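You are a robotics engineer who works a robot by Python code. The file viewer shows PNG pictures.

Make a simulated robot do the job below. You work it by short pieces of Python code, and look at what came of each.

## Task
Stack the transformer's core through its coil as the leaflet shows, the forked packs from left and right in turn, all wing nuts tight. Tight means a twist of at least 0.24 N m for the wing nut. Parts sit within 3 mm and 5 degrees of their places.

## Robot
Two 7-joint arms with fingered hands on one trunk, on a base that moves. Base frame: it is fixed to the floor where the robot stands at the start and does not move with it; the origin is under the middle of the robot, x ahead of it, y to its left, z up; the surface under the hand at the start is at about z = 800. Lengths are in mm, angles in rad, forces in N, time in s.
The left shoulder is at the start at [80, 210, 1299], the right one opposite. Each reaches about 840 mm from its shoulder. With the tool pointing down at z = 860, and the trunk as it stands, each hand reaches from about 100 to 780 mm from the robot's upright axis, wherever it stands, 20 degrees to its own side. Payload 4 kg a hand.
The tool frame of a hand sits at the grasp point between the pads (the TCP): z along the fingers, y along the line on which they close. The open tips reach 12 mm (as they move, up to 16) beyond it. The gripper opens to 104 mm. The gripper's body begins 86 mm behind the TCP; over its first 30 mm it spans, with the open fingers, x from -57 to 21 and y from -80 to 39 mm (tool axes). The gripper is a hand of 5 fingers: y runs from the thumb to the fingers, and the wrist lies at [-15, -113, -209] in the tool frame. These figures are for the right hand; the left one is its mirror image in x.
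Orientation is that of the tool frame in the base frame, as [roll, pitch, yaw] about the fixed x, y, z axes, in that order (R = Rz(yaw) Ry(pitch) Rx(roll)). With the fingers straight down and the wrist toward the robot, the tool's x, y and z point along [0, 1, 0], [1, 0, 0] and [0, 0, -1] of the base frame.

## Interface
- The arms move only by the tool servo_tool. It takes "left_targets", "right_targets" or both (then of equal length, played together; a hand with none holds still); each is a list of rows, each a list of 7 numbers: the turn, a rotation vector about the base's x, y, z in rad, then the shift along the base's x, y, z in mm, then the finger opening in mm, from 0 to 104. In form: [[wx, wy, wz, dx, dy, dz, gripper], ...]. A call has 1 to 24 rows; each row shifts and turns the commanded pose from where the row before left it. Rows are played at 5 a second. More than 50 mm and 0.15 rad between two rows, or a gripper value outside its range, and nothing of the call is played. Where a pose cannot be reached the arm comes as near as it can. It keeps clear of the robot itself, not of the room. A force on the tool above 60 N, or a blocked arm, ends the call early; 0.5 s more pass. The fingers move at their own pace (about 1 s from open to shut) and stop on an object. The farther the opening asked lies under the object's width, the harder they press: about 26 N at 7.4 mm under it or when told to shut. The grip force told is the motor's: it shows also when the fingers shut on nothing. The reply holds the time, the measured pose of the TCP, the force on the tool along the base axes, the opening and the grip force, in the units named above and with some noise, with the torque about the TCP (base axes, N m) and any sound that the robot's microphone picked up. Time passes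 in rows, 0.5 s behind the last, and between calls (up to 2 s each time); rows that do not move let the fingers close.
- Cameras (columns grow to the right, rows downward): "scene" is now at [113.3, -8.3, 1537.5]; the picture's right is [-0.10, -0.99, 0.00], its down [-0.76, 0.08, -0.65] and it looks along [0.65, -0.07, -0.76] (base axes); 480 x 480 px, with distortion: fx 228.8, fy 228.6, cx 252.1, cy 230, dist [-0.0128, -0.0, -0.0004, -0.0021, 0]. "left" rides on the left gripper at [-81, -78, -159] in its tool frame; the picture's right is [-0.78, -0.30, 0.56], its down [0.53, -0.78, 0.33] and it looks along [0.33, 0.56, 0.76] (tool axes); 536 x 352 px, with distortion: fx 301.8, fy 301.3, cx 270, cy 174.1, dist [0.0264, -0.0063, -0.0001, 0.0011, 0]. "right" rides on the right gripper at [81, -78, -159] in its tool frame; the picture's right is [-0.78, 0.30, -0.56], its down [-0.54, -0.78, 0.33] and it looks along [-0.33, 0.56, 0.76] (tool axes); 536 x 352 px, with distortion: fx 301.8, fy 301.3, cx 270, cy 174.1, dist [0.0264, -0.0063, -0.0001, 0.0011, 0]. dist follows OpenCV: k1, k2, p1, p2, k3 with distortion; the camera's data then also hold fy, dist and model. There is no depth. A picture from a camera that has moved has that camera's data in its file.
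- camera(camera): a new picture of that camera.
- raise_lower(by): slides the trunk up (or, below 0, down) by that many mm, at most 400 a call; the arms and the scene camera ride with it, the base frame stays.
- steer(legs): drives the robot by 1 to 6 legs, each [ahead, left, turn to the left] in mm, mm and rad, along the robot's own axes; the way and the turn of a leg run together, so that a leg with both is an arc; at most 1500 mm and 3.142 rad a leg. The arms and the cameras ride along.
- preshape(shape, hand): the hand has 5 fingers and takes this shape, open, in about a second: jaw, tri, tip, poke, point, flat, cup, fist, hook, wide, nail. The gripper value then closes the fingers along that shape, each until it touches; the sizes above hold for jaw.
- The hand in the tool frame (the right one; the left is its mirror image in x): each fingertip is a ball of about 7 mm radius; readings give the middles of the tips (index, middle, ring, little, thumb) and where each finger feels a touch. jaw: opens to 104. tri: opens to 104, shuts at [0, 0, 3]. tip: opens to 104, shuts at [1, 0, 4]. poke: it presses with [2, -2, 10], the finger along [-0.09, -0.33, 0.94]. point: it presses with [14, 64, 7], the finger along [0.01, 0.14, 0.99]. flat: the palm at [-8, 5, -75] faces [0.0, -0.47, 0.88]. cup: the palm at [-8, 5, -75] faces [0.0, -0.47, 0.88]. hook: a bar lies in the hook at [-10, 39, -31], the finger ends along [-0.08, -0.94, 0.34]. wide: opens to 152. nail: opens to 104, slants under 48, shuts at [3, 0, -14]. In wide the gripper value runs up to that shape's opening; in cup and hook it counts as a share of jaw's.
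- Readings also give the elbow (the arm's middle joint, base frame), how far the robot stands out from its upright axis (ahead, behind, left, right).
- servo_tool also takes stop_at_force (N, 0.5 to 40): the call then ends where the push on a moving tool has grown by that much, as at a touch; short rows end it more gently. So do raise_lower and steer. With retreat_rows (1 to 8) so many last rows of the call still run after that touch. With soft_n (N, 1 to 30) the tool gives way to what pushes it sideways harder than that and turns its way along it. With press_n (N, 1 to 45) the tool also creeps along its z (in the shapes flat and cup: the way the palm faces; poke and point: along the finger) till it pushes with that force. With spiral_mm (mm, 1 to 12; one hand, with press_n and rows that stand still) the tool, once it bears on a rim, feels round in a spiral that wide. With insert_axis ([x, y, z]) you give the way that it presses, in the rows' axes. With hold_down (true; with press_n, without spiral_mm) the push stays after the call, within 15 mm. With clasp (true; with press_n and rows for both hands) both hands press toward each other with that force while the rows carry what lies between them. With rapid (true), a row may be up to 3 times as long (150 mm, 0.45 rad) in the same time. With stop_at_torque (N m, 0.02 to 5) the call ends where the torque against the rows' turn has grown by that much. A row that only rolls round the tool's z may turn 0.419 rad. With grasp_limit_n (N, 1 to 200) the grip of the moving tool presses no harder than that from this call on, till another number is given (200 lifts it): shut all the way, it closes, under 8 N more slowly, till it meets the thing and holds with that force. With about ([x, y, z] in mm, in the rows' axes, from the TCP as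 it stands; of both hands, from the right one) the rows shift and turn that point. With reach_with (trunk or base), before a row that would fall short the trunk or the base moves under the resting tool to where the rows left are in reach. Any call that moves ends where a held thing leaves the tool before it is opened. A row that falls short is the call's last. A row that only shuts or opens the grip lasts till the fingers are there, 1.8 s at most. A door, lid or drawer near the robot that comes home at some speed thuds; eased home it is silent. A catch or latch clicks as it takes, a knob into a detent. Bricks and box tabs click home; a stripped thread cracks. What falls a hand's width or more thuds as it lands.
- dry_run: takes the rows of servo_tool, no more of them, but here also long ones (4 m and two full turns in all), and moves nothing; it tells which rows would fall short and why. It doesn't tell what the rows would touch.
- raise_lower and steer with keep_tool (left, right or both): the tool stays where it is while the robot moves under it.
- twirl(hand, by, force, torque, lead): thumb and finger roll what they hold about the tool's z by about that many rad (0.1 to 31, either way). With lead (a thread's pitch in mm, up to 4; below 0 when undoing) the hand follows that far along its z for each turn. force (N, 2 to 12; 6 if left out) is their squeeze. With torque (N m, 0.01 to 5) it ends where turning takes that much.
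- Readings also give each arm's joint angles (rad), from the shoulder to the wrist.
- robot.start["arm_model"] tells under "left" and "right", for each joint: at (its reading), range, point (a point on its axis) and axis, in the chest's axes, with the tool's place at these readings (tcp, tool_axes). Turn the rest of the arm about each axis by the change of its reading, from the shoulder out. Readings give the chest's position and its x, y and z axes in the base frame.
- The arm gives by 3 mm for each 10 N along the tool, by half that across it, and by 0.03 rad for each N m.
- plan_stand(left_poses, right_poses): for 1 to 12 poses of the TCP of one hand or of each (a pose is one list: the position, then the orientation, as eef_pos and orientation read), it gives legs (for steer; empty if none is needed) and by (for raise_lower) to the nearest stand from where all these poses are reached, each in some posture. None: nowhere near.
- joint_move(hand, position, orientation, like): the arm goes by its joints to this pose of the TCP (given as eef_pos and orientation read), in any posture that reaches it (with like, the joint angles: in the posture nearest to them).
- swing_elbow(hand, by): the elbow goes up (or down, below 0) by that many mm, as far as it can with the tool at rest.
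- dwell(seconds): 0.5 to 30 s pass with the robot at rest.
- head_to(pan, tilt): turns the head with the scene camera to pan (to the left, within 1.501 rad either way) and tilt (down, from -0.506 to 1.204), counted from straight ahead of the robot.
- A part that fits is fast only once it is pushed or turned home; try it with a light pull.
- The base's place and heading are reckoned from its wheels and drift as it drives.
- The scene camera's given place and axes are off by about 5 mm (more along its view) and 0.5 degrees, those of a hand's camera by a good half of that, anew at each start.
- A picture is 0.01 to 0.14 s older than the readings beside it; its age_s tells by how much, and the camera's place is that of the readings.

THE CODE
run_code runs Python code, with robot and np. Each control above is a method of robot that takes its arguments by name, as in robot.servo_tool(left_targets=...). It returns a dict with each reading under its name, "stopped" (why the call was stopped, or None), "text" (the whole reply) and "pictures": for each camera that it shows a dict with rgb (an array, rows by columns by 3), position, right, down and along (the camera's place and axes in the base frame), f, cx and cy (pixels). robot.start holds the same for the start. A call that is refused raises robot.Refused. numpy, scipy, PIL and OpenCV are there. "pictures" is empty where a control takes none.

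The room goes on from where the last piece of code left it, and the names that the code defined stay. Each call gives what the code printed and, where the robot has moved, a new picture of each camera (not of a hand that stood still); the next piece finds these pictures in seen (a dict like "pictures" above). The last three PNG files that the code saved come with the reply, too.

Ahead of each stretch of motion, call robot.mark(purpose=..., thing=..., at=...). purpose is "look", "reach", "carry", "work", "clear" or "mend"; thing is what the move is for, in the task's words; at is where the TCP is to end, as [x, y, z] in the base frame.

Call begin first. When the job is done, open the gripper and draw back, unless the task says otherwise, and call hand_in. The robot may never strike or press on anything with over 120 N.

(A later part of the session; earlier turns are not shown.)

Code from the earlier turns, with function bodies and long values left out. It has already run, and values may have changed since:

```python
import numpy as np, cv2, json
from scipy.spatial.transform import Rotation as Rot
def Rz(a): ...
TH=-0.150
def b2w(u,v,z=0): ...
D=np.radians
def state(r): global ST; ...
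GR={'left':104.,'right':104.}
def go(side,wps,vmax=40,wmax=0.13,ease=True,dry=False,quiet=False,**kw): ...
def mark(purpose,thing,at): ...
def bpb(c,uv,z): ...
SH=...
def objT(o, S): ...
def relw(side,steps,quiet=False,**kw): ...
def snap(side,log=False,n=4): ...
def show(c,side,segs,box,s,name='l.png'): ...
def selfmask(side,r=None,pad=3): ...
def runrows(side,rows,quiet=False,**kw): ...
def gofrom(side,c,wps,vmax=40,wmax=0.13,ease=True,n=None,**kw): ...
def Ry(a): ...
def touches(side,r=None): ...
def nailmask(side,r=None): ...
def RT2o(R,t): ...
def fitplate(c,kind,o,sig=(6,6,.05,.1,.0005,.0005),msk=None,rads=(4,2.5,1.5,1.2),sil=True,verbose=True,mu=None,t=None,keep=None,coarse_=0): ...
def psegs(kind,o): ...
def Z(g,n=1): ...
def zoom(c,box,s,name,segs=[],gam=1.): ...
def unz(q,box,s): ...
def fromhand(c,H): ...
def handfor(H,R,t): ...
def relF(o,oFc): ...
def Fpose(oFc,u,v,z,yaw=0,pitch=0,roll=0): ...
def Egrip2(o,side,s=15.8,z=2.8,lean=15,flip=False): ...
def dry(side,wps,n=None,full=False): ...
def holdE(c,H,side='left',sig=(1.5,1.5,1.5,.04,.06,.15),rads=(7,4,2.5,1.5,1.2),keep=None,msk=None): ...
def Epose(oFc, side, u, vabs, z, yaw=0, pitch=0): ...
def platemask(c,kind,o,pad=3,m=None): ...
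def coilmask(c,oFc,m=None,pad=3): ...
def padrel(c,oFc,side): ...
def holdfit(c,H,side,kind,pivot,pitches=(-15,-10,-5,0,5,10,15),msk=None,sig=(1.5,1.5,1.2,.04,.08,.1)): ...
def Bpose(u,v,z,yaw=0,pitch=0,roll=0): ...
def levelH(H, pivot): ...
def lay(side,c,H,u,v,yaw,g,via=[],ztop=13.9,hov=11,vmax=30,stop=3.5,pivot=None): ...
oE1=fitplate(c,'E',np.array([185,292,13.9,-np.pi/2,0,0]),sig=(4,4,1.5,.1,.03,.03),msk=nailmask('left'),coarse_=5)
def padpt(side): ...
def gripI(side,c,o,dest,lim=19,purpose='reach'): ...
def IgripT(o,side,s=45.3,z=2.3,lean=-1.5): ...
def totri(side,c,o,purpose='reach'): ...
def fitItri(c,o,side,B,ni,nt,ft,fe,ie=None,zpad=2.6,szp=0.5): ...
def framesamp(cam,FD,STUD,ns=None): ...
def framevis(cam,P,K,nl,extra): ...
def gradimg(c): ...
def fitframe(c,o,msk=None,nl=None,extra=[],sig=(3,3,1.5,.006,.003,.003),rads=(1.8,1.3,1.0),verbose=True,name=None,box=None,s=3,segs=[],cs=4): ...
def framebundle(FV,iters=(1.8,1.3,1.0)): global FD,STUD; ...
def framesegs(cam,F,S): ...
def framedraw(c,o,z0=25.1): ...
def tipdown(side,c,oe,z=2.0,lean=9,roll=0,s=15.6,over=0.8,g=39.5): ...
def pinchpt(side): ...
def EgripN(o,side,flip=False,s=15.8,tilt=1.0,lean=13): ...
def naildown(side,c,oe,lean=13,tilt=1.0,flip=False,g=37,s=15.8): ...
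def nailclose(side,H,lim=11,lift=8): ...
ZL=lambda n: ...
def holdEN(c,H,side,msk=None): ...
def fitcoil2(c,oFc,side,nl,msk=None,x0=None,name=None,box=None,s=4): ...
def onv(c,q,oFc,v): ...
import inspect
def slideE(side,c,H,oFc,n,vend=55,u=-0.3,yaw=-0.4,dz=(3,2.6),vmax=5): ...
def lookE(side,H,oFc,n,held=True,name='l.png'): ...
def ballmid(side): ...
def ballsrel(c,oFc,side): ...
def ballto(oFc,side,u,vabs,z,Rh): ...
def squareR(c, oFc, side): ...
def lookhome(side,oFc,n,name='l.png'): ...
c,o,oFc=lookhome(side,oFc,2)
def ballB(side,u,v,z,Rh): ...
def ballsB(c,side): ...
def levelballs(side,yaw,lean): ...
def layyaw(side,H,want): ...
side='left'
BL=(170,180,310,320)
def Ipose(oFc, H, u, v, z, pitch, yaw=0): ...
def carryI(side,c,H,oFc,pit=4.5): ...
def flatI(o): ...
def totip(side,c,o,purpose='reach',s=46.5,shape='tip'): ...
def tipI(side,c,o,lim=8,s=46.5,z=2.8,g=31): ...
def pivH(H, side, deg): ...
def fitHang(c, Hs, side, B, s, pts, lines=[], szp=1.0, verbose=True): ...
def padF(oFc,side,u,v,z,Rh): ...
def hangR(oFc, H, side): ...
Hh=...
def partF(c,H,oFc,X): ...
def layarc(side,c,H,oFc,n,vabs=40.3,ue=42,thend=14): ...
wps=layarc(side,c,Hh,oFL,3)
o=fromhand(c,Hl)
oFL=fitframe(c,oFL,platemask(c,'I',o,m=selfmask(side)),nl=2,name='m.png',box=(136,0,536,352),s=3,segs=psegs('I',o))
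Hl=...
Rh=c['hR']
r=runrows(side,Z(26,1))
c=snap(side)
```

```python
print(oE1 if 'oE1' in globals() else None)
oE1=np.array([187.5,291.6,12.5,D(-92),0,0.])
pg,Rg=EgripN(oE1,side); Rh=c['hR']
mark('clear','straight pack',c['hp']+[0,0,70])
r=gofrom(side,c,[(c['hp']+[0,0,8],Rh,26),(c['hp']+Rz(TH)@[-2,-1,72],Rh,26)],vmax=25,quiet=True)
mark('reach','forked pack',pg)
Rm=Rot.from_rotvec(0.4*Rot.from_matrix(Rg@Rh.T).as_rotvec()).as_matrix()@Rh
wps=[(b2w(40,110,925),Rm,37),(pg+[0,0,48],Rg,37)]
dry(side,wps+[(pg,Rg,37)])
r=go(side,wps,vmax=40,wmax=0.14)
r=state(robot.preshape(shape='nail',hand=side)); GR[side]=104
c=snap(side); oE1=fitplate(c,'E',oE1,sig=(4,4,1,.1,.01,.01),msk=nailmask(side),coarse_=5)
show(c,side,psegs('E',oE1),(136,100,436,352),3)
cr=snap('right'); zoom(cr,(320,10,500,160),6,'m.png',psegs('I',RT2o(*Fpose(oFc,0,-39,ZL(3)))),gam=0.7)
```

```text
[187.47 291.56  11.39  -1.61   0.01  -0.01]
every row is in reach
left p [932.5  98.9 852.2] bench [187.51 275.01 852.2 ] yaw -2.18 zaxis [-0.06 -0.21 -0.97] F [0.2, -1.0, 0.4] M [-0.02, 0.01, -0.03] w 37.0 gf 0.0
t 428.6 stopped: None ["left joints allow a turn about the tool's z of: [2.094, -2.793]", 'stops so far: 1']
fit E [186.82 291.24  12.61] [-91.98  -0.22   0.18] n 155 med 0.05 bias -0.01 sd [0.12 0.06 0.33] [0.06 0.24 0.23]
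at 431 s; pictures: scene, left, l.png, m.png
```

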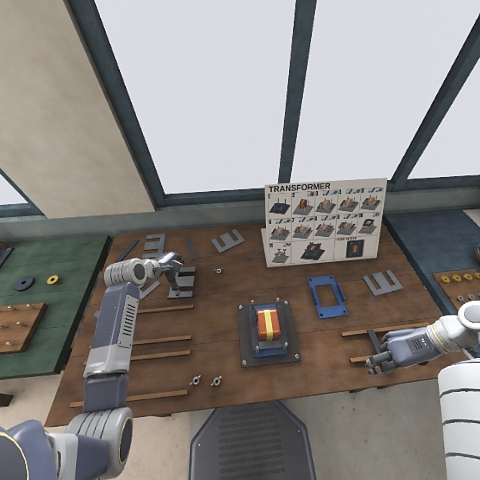

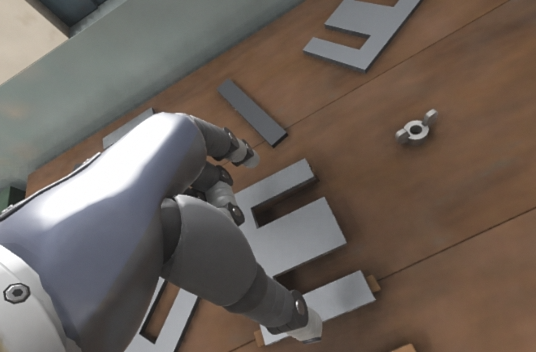

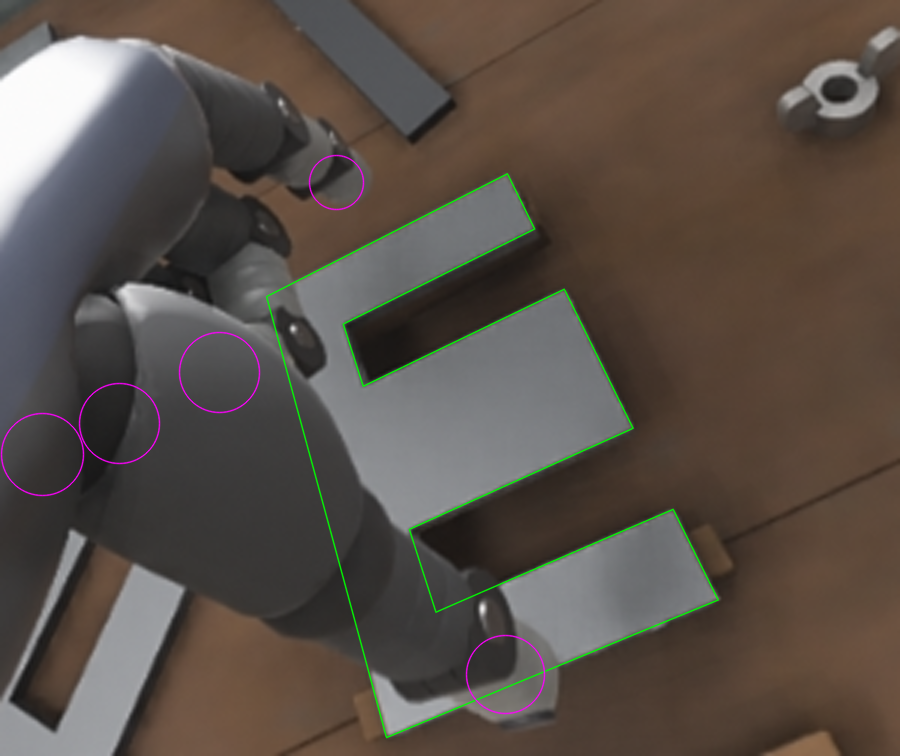

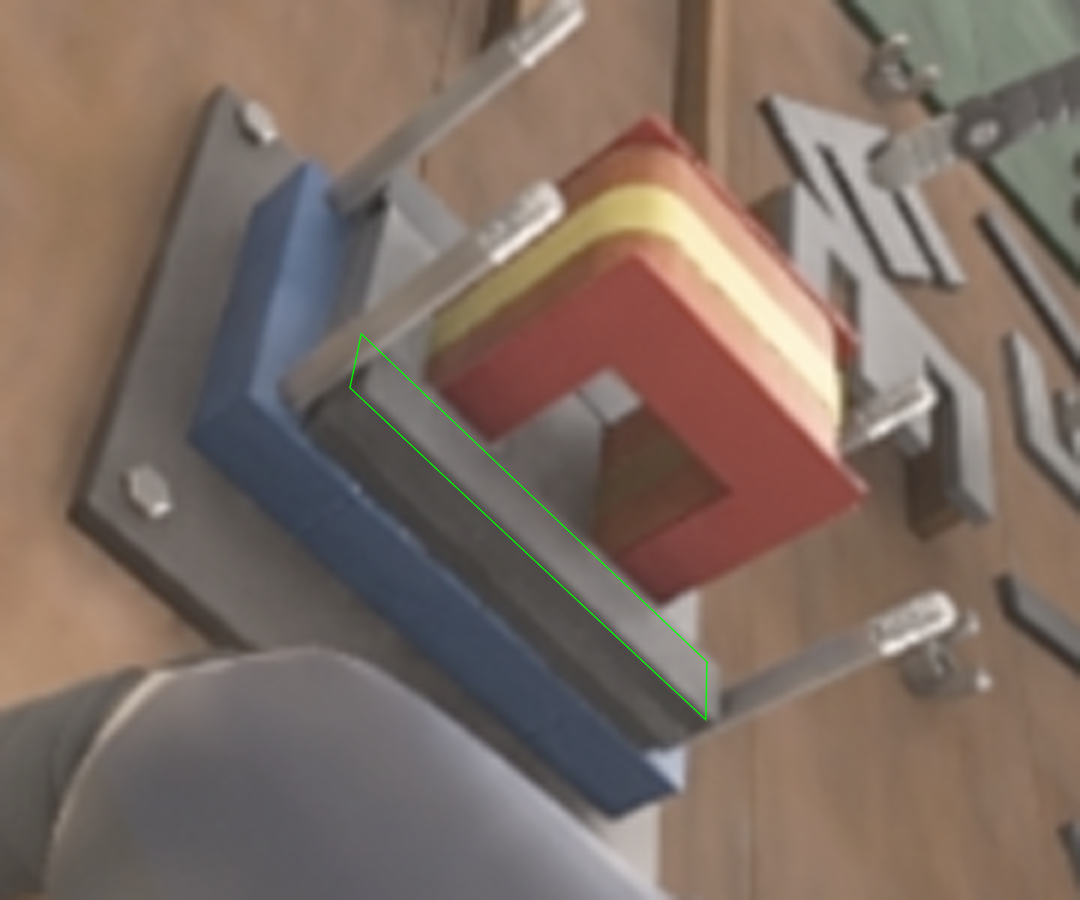

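```python
pg,Rg=EgripN(oE1,side)
r=gofrom(side,c,[(pg+[0,0,22],Rg,37)],vmax=7,quiet=True); print(r['left_fingertips'],r['left_gripper_width'])
c=snap(side); oE1=fitplate(c,'E',oE1,sig=(2,2,1,.05,.01,.01),msk=nailmask(side))
c,oe,H,r=naildown(side,c,oE1)
show(c,side,psegs('E',oe),(136,100,436,352),3)
```

```text
[[-3.0, 24.2, -13.9], [8.4, -4.4, -46.9], [25.4, -7.3, -55.9], [35.7, -8.7, -62.4], [-0.5, -26.5, -15.1]] 38.7
fit E [186.4  292.29  12.81] [-91.99   0.     0.11] n 139 med 0.07 bias -0.03 sd [0.1  0.07 0.25] [0.06 0.2  0.26]
fit E [186.15 292.84  12.79] [-91.93   0.21   0.23] n 127 med 0.06 bias -0.05 sd [0.09 0.06 0.22] [0.05 0.17 0.3 ]
down: pinch in E [15.34  1.02  3.58] [-0.7, 1.1, 3.9] [-1.8, 26.0, -14.0] [-1.2, -26.9, -14.2]
  touch in E [14.66 38.09  7.31]
  touch in E [ 16.41 -37.84   6.76]
at 438 s; pictures: scene, left, l.png
```

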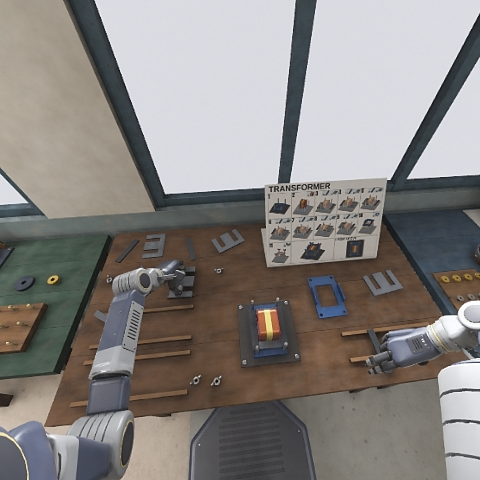

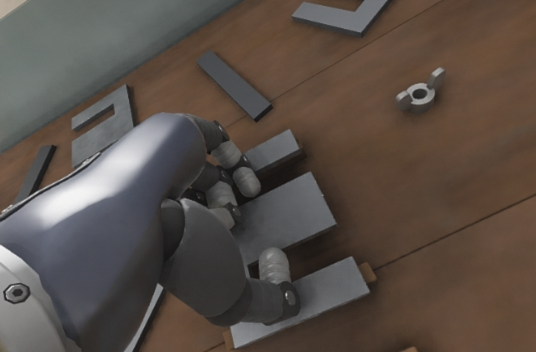

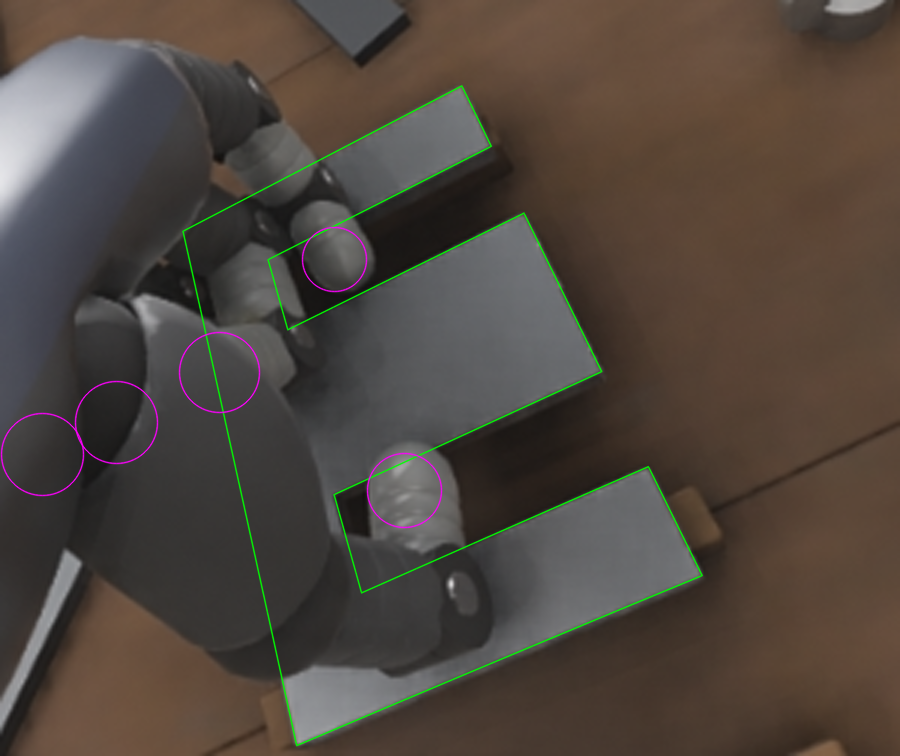

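```python
mark('carry','forked pack',Epose(oFL,side,0,40,ZL(3)+5)[1])
c,o,H,r=nailclose(side,H)
show(c,side,psegs('E',o),(136,100,436,352),3)
```

```text
shut 32.4 11.0 [-0.6, 1.7, 4.6] [[0.6, 17.1, -9.2], None, None, None, [0.6, -21.0, -8.1]] None
left p [930.8  97.  817.5] bench [186.11 272.88 817.5 ] yaw -2.14 zaxis [-0.06 -0.22 -0.97] F [0.4, 0.6, -2.6] M [-0.03, 0.0, 0.02] w 31.7 gf 10.8
t 439.7 stopped: None ['left_touch: [[3.2, 18.1, -7.7], -, -, -, [1.8, -19.8, -7.0]]', "left joints allow a turn about the tool's z of: [1.745, -2.443]", 'stops so far: 1']
held: score 117.3 o [185.99 291.16  20.09] [-91.02  -1.03   3.25] pivot in part [15.23  0.54  4.86]
lean 16.5
  touch in E [14.44 19.16  4.8 ]
  touch in E [ 15.14 -18.76   4.34]
at 440 s; pictures: scene, left, l.png
```

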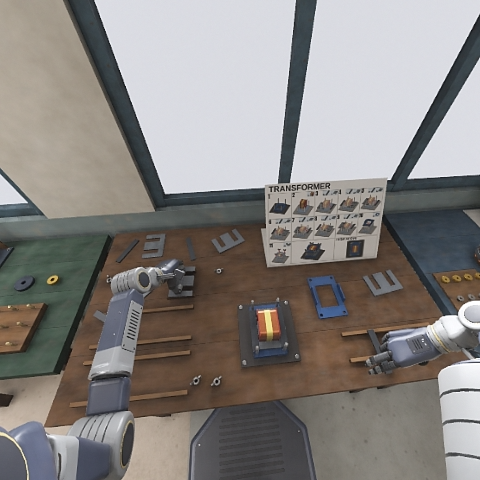

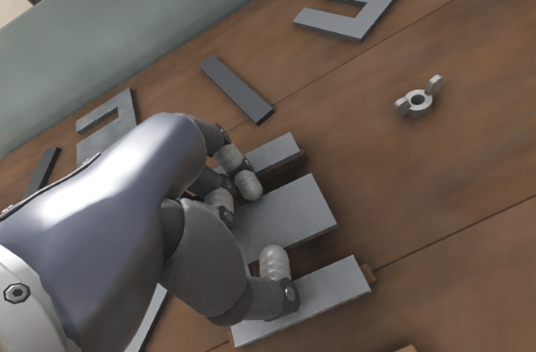

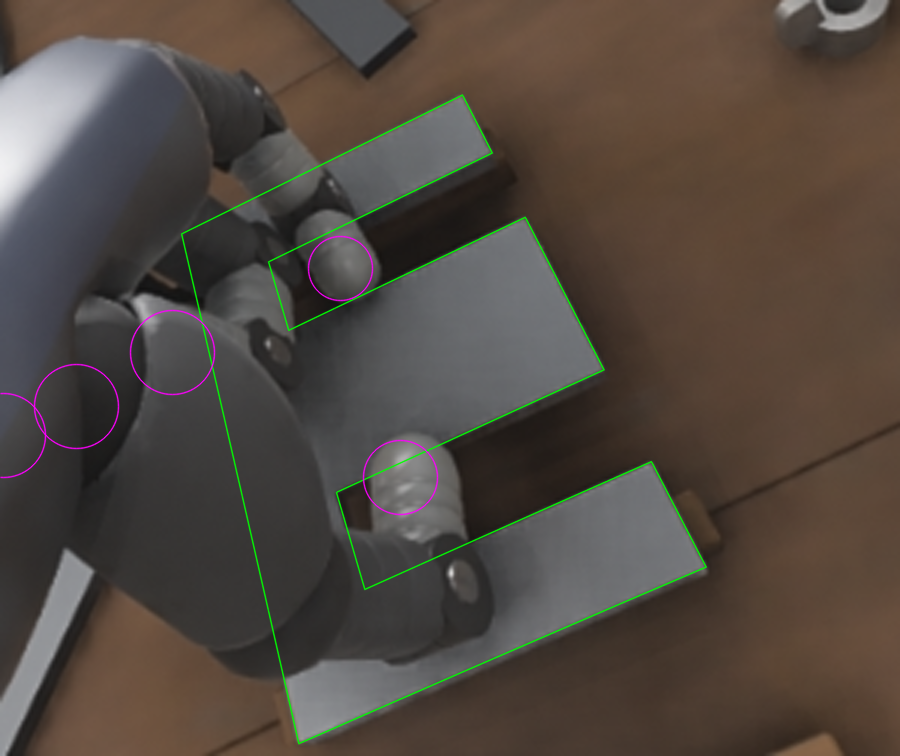

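```python
def preE(side,c,H,oFc,n,via=[],vmax=26,vabs=114):
    p,R=handfor(H,*Epose(oFc,side,0,vabs,ZL(n)+4.5,-0.4,0))
    p0,_=handfor(H,*Epose(oFc,side,0,vabs+22,ZL(n)+5.5,-0.4,0))
    r=gofrom(side,c,via+[(p0,R,0),(p,R,0)],vmax=vmax)
    return r
p,R=handfor(H,*Bpose(160,268,36,-90))
r=preE(side,c,H,oFL,3,via=[(p,R,0)])
def lookE(side,H,oFc,n,name='l.png'):
    c=snap(side); o=fromhand(c,H); m=platemask(c,'E',o,m=nailmask(side))
    oFc=fitframe(c,oFc,m,nl=n)
    m2=coilmask(c,oFc,nailmask(side))
    o,H=holdfit(c,H,side,'E',pinchpt(side),pitches=(-3,0,3),msk=m2)
    print('rel',relF(o,oFc))
    show(c,side,psegs('E',o)+framedraw(c,oFc),(0,0,400,352) if side=='right' else (136,0,536,352),3,name)
    return c,o,H,oFc
c,o,H,oFL=lookE(side,H,oFL,2)
```

```text
left p [772.6   5.8 839.4] bench [ 43.32 159.06 839.4 ] yaw -0.99 zaxis [-0.05 -0.28 -0.96] F [0.6, 0.3, -0.2] M [-0.03, 0.01, 0.0] w 10.3 gf 0.0
t 444.3 stopped: stopped in row 10 (left hand): the held thing left the tool; the commanded pose is now the measured one ["left joints allow a turn about the tool's z of: [3.84, -1.92]", 'stops so far: 1', 'stopped in row 10 (left hand): the held thing left the tool; the commanded pose is now the measured one']
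frame [ 1.47  3.8  -1.41] [ 0.41 -0.21  0.09] n 123 / 185 med 0.21 sd [0.32 0.15 0.65]
held: score 24.9 o [ 40.34 178.01  42.58] [-90.23  -0.37  -0.86] pivot in part [17.51  1.25  4.82]
rel [ 40.06 173.76  44.7  -90.64  -0.65  -0.28]
at 445 s; pictures: scene, left, l.png
```

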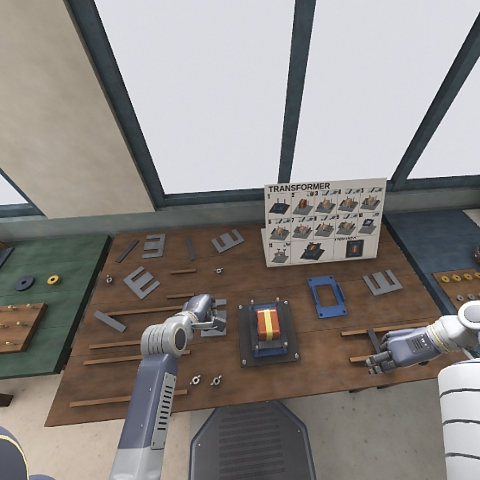

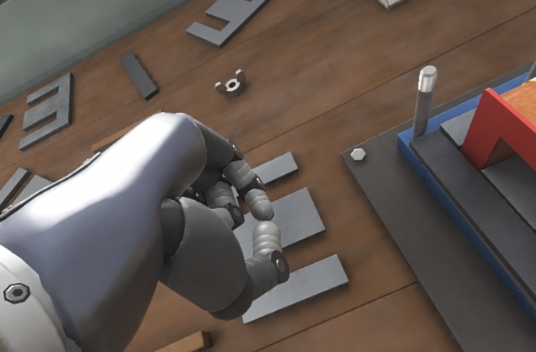

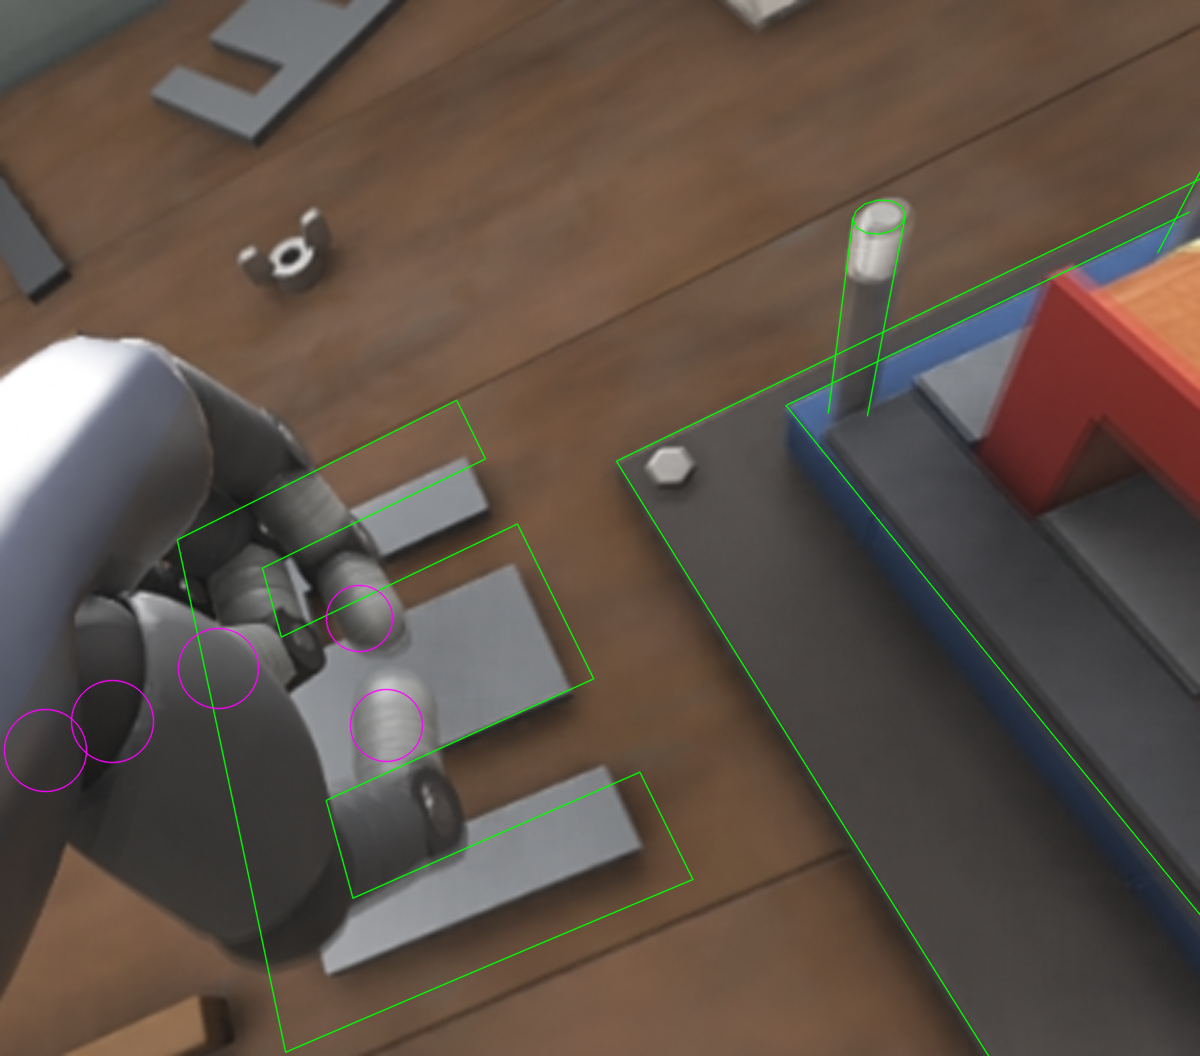

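```python
Bx=(136,0,536,352)
P=[bpb(c,unz(q,Bx,3),806) for q in ((642,847),(607,767),(572,688),(516,564),(490,507),(467,459))]; print(P)
tipm=(P[0]+P[5])[:2]/2; d=(P[5]-P[0])[:2]; yaw=np.arctan2(d[1],d[0])-np.pi/2
o=np.array([*(tipm-57.15*np.array([np.cos(yaw),np.sin(yaw)])),0,yaw,0,0])
c=snap(side); oE1=fitplate(c,'E',o,sig=(3,3,.7,.05,.002,.002),msk=nailmask(side),coarse_=3)
show(c,side,psegs('E',oE1),(136,100,436,352),3)
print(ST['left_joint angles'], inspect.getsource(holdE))
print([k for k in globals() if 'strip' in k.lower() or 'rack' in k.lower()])
```

```text
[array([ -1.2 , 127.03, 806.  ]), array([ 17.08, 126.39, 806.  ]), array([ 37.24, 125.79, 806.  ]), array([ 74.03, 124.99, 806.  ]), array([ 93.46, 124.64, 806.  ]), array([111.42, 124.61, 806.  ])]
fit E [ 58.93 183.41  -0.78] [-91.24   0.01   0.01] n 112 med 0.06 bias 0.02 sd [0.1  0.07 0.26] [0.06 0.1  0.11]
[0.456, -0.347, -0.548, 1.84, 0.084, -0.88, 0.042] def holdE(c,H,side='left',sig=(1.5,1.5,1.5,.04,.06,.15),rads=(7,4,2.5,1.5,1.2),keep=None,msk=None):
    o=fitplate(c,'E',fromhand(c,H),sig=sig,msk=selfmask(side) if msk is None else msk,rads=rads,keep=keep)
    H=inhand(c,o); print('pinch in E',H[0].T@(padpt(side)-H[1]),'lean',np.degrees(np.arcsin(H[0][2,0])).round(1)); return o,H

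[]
at 447 s; pictures: l.png
```

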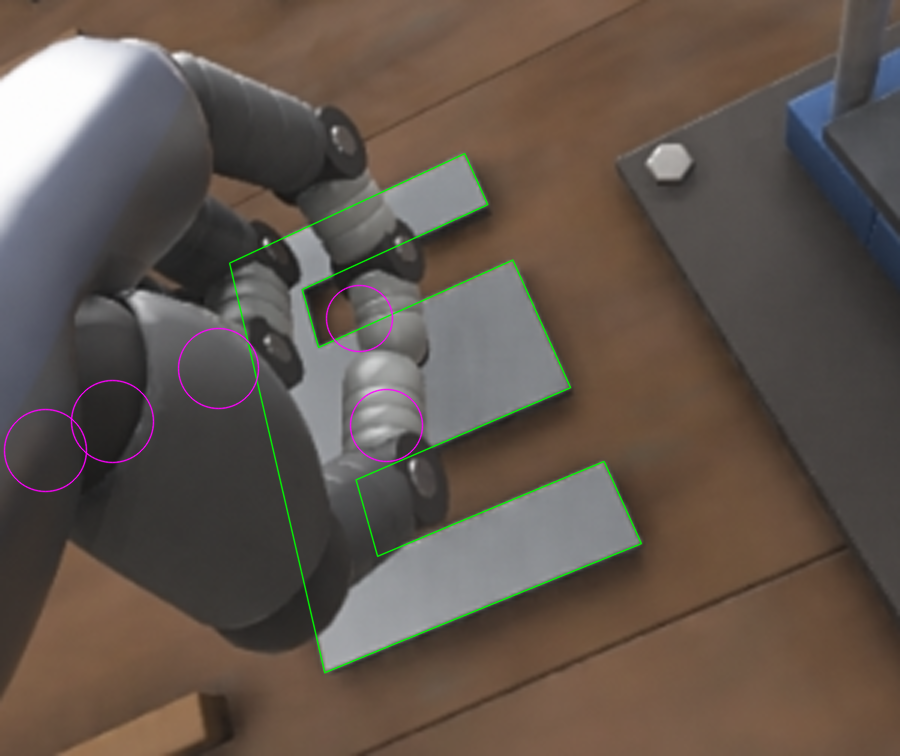

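```python
print('strip end',bpb(c,unz((200,693),Bx if False else (136,100,436,352),3),812.5),bpb(c,unz((218,737),(136,100,436,352),3),812.5))
def nailreach(side,c,oe,flip=False,purpose='reach',via=[],vmax=14):
    pg,Rg=EgripN(oe,side,flip=flip); mark(purpose,'forked pack',pg)
    r=gofrom(side,c,via+[(pg+[0,0,30],Rg,37),(pg+[0,0,20],Rg,37)],vmax=vmax,quiet=True)
    if abs(r[side+'_gripper_width']-37)>3: r=runrows(side,Z(37,1),quiet=True)
    c=snap(side); oe=fitplate(c,'E',oe,sig=(3,3,.7,.05,.01,.01),msk=nailmask(side),coarse_=3)
    return naildown(side,c,oe,flip=flip)
def nailrack(side,c,H,u,v,yaw,via=[],lim=11,purpose='carry',h=19,vmax=24,ztop=12.5):
    for k in range(3):
        r=runrows(side,Z(0,3 if k==0 else 2),press_n=3.5,grasp_limit_n=lim,quiet=True)
        print(' shut',r[side+'_gripper_width'],r[side+'_gripper_force'],r[side+'_ft_force'],r.get(side+'_touch'),r['stopped'])
        if r[side+'_gripper_force']>lim*.88: break
    if not(28<r[side+'_gripper_width']<37 and r[side+'_gripper_force']>7): print('NO GRIP'); return r
    ph,Rh=handfor(H,*Bpose(u,v,ztop,yaw)); mark(purpose,'forked pack',ph)
    up=h-ztop
    r=gofrom(side,c,[(c['hp']+[0,0,h+1],c['hR'],0)]+via+[(ph+[0,0,up+1],Rh,0),(ph+[0,0,0.3],Rh,0)],vmax=vmax)
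    if r['stopped']: return r
    r=runrows(side,Z(37,1),quiet=True); print(r[side+'_ft_force'],r.get(side+'_touch'))
    return r
c,oe,H,r=nailreach(side,c,oE1,purpose='mend')
show(c,side,psegs('E',oe),(136,100,436,352),3)
```

```text
strip end [  7.38 230.05 812.5 ] [ -2.39 227.69 812.5 ]
fit E [ 57.19 182.89  -1.59] [-91.27   0.04  -0.1 ] n 141 med 0.05 bias 0.01 sd [0.09 0.06 0.24] [0.05 0.19 0.25]
fit E [ 57.49 183.74  -0.88] [-91.11   0.17  -0.03] n 125 med 0.06 bias 0.02 sd [0.09 0.07 0.22] [0.05 0.17 0.29]
down: pinch in E [15.93 -0.63  3.59] [0.6, 1.2, 2.8] [-2.6, 25.9, -13.5] [-2.2, -25.7, -14.6]
  touch in E [ 15.67 -36.18   7.18]
at 452 s; pictures: scene, left, l.png
```

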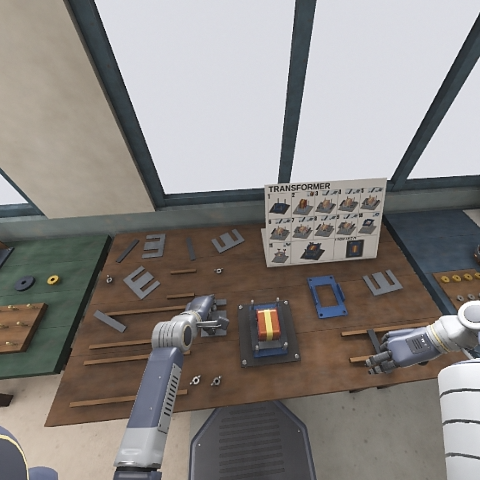

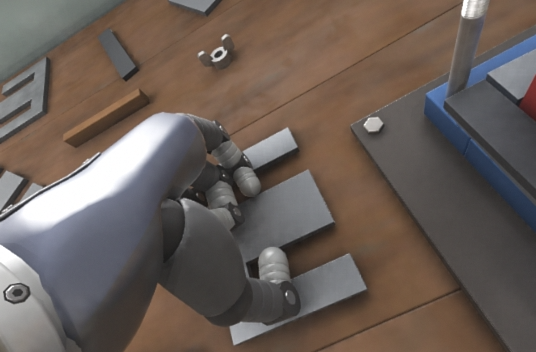

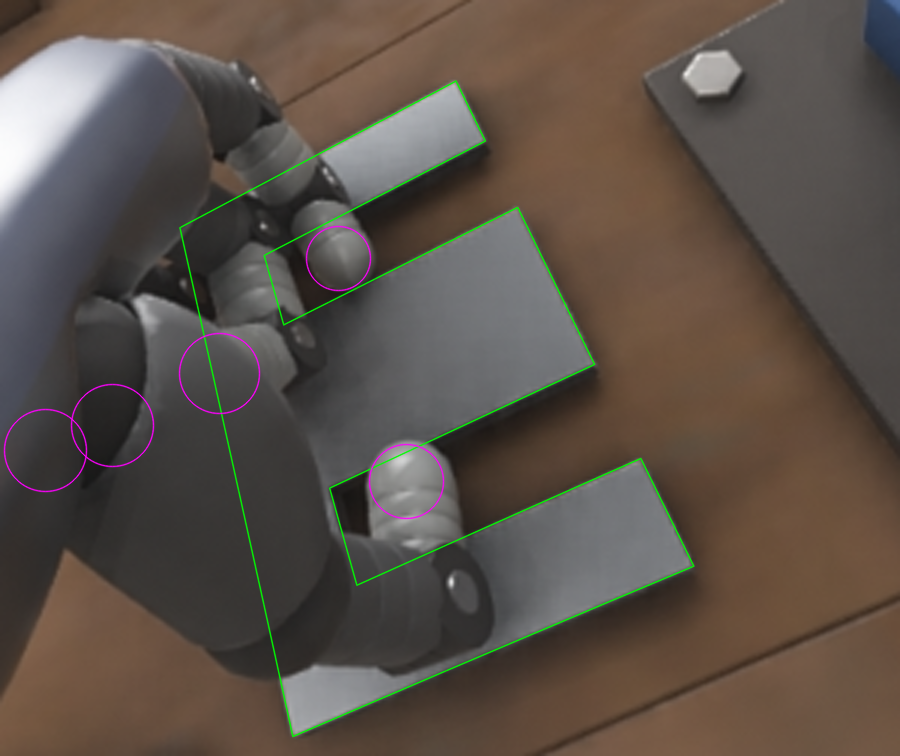

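```python
r=nailrack(side,c,H,49.5,270,-90,purpose='mend')
c=snap(side); oe=fitplate(c,'E',np.array([49.5,270,12.5,D(-90),0,0.]),sig=(4,4,1,.08,.02,.02),msk=nailmask(side),coarse_=5)
show(c,side,psegs('E',oe),(136,100,436,352),3)
```

```text
shut 33.4 8.4 [1.1, 0.0, 3.0] [[0.3, 19.1, -8.8], None, None, None, [1.0, -22.9, -7.1]] None
 shut 32.6 11.1 [1.6, -1.3, 3.5] [[1.6, 18.8, -8.6], None, None, None, [1.9, -20.1, -8.5]] None
left p [794.5  96.8 810.8] bench [ 51.37 252.31 810.8 ] yaw -0.2 zaxis [-0.05 -0.22 -0.97] F [-0.1, 0.8, 1.5] M [0.04, -0.01, -0.04] w 30.9 gf 10.8
t 457.1 stopped: None ['left_touch: [[1.8, 18.3, -7.2], -, -, -, [2.3, -19.9, -6.3]]', "left joints allow a turn about the tool's z of: [3.316, -2.618]", 'stops so far: 1']
[0.0, -0.1, -0.3] None
fit E [ 50.14 271.16  12.85] [-90.41   0.04   0.29] n 130 med 0.09 bias -0.02 sd [0.08 0.07 0.22] [0.06 0.18 0.29]
at 460 s; pictures: scene, left, l.png
```

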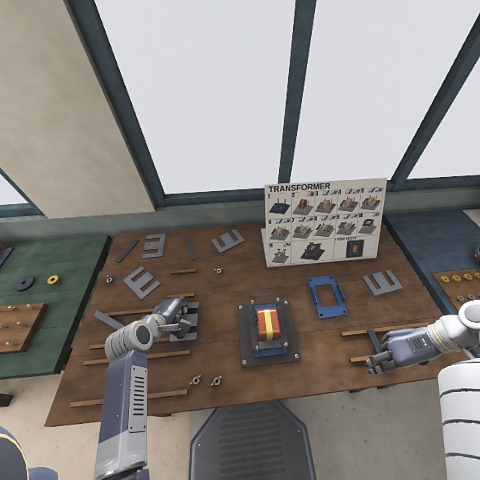

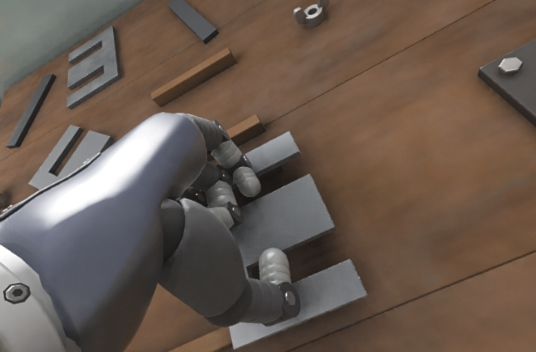

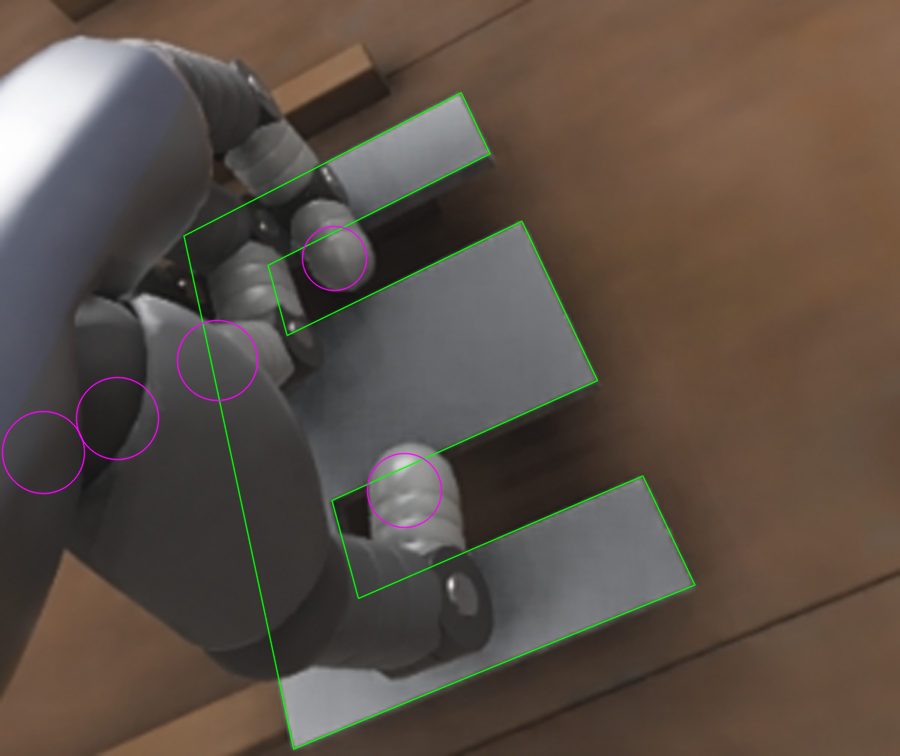

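```python
def totipE(side,c,oe,purpose='reach',lean=11):
    pg,Rg=Egrip2(oe,side,lean=lean,z=2); mark(purpose,'forked pack',pg)
    r=gofrom(side,c,[(c['hp']+[0,0,14],c['hR'],37),(pg+[0,0,32],Rg,37)],vmax=25,quiet=True)
    r=state(robot.preshape(shape='tip',hand=side)); GR[side]=104
    c=snap(side); oe=fitplate(c,'E',oe,sig=(2,2,1,.05,.02,.02),msk=selfmask(side))
    return c,oe
c,oe=totipE(side,c,oe,'mend')
c,oe,H,r=tipdown(side,c,oe,z=1.7,lean=11)
print(r['left_fingertips'],r['left_gripper_width'])
show(c,side,psegs('E',oe),(136,100,436,352),3)
```

```text
fit E [ 49.64 271.41  13.54] [-90.37  -0.22   0.01] n 167 med 0.07 bias 0.03 sd [0.12 0.06 0.28] [0.06 0.21 0.23]
fit E [ 50.17 271.67  12.78] [-90.4    0.11   0.55] n 150 med 0.11 bias -0.03 sd [0.1  0.07 0.24] [0.06 0.19 0.28]
down None [0.1, -0.5, 1.2] [[0.1, 38.3, -4.7], None, None, None, [-0.1, -37.1, -2.3]]
fit E [ 49.51 270.38  14.09] [-90.3    0.17   0.85] n 139 med 0.1 bias -0.03 sd [0.09 0.07 0.19] [0.06 0.16 0.28]
pinch in E [15.97 -0.12 -0.37] thumb [ 16.   -23.61   0.12] index [15.94 23.38 -0.85]
[[-0.1, 26.4, 3.5], [7.4, -2.8, -48.1], [24.1, -6.9, -56.2], [36.4, -7.9, -61.6], [0.6, -26.3, 3.1]] 38.0
at 467 s; pictures: scene, left, l.png
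```

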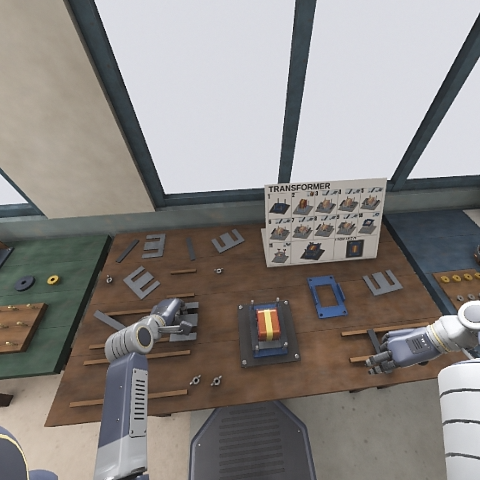

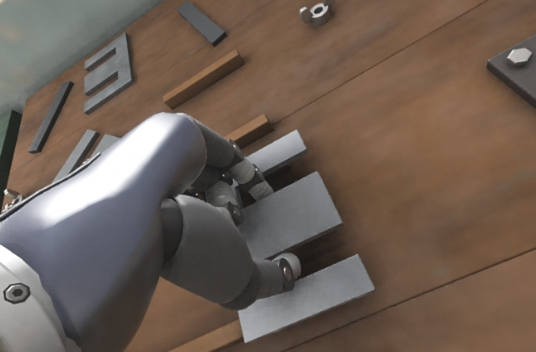

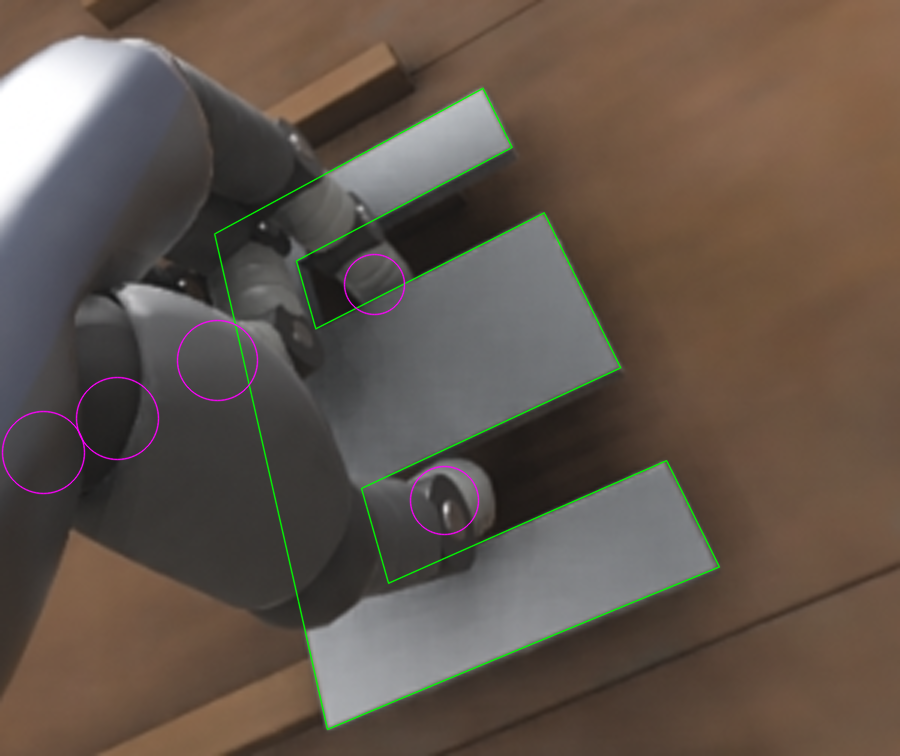

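```python
def tipclose(side,H,lim=11.5,lift=9):
    r=runrows(side,Z(0,1),grasp_limit_n=lim,quiet=True); print('shut',r[side+'_gripper_width'],r[side+'_gripper_force'],r.get(side+'_touch'),r[side+'_ft_force'])
    r=relw(side,[(0,0,3),(0,0,lift-3)])
    c=snap(side); o,H=holdE(c,H,side)
    return c,o,H,r
def lookT(side,H,oFc,n,name='l.png'):
    c=snap(side); o=fromhand(c,H); m=platemask(c,'E',o,m=selfmask(side))
    oFc=fitframe(c,oFc,m,nl=n)
    o,H=holdE(c,H,side,msk=coilmask(c,oFc,selfmask(side)),rads=(4,2.5,1.5,1.2))
    print('rel',relF(o,oFc),'pad',padrel(c,oFc,side))
    show(c,side,psegs('E',o)+framedraw(c,oFc),(0,0,400,352) if side=='right' else (136,0,536,352),3,name)
    return c,o,H,oFc
def ETpose(oFc,side,H,n,vabs,u=0,yaw=-0.4,zpad=11.5,pitch=0):
    # the pads zpad over the stack, the pack level
    pz=(H[0].T@(padpt(side)-H[1]))
    R,t=Epose(oFc,side,u,vabs,0,yaw,pitch); RF,tF=objT(oFc,SH); z=(RF.T@(R@pz+t-tF))[2]
    return handfor(H,*Epose(oFc,side,u,vabs,ZL(n)+zpad-z,yaw,pitch))
mark('carry','forked pack',Epose(oFL,side,0,40,ZL(3)+15)[1])
c,o,H,r=tipclose(side,H)
pz=H[0].T@(padpt(side)-H[1])
if pz[2]<3.2 and r[side+'_gripper_force']>8:
    p0,R=ETpose(oFL,side,H,3,140); p1,_=ETpose(oFL,side,H,3,112)
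    r=gofrom(side,c,[(c['hp']+Rz(TH)@[-8,-22,14],R,0),(p0,R,0),(p1,R,0)],vmax=24)
    c,o,H,oFL=lookT(side,H,oFL,2)
```

```text
shut 25.6 11.3 [[-0.9, 21.2, -11.8], None, None, None, [0.6, -16.0, -3.4]] [-0.4, 0.7, -3.3]
left p [793.  100.8 825.1] bench [ 49.29 256.04 825.1 ] yaw 0.12 zaxis [-0.03 -0.18 -0.98] F [0.8, 0.8, -2.4] M [0.03, 0.04, 0.0] w 25.6 gf 11.3
t 470.6 stopped: None ['left_touch: [[-0.1, 21.2, -10.3], -, -, -, [-1.3, -15.7, -3.3]]', "left joints allow a turn about the tool's z of: [3.665, -1.745]", 'stops so far: 1']
fit E [ 53.88 270.44  32.81] [-89.91  12.73   1.24] n 127 med 0.08 bias -0.01 sd [0.07 0.07 0.19] [0.07 0.21 0.34]
pinch in E [15.85 -4.53 -9.02] lean 11.7
left p [716.1 -41.8 850.3] bench [ -5.44 103.55 850.3 ] yaw -0.5 zaxis [-0.25 -0.17 -0.95] F [0.3, 0.1, -1.7] M [-0.03, 0.03, 0.0] w 25.7 gf 11.7
t 474.1 stopped: None ['left_touch: [[-1.7, 20.7, -11.7], -, -, -, [-1.4, -16.4, -3.1]]', "left joints allow a turn about the tool's z of: [4.014, -1.92]", 'stops so far: 1']
frame [ 0.33  4.97 -0.71] [ 0.41 -0.33 -0.05] n 195 / 220 med 0.17 sd [0.04 0.07 0.16]
fit E [ -1.28 116.93  56.32] [-89.83   0.99  -0.1 ] n 131 med 0.08 bias -0.01 sd [0.04 0.06 0.18] [0.05 0.2  0.33]
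pinch in E [15.79 -5.23 -9.29] lean 11.5
rel [ -0.75 111.64  57.68 -90.24   0.23   0.94] pad [-5.9  95.91 48.24]
at 474 s; pictures: scene, left, l.png
```

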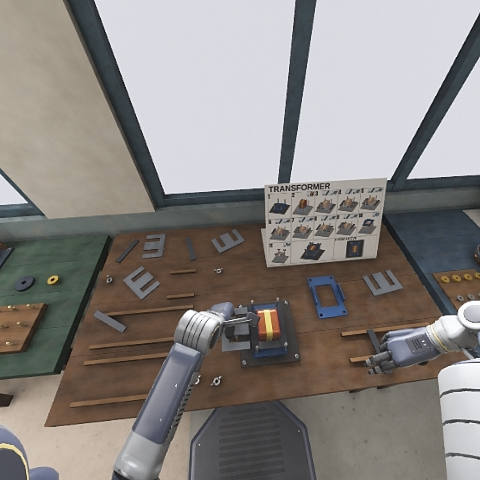

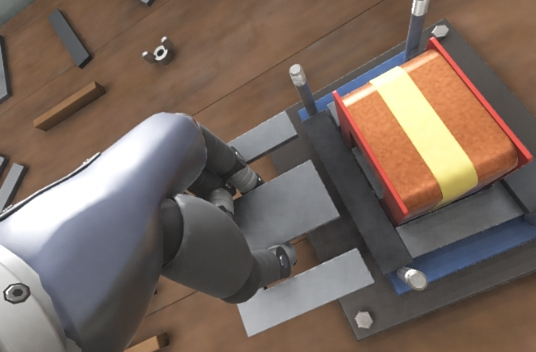

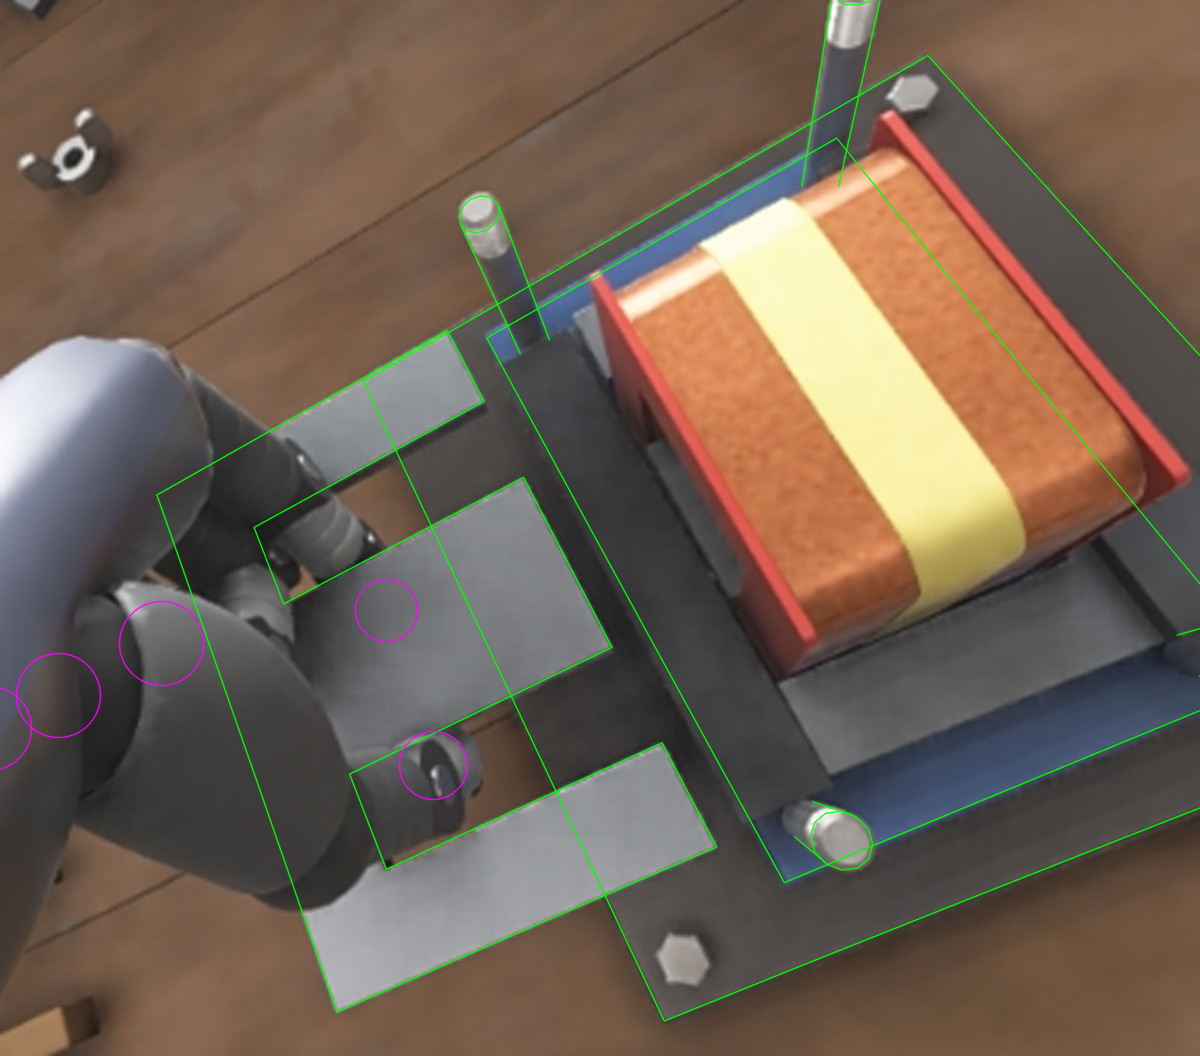

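```python
print(ST['left_fingertips']); print(ballsrel(c,oFL,side))
xc=fitcoil2(c,oFL,side,2,msk=platemask(c,'E',o,m=selfmask(side)),name='m.png',box=(300,20,536,260),s=4); print(xc)
```

```text
[[-1.5, 17.8, 2.2], [8.3, -1.9, -59.8], [25.5, -3.8, -66.6], [37.4, -4.5, -71.1], [-0.2, -19.2, 1.9]]
[[ 12.28  94.48  45.72]
 [-23.77  96.25  53.96]]
coil [ 0.07  0.14 -0.79 88.33 36.9  27.57] n 132 med 0.14 sd [0.15 0.14 0.06 0.44 0.13 0.09]
[ 0.07  0.14 -0.79 88.33 36.9  27.57]
at 474 s; pictures: m.png
```

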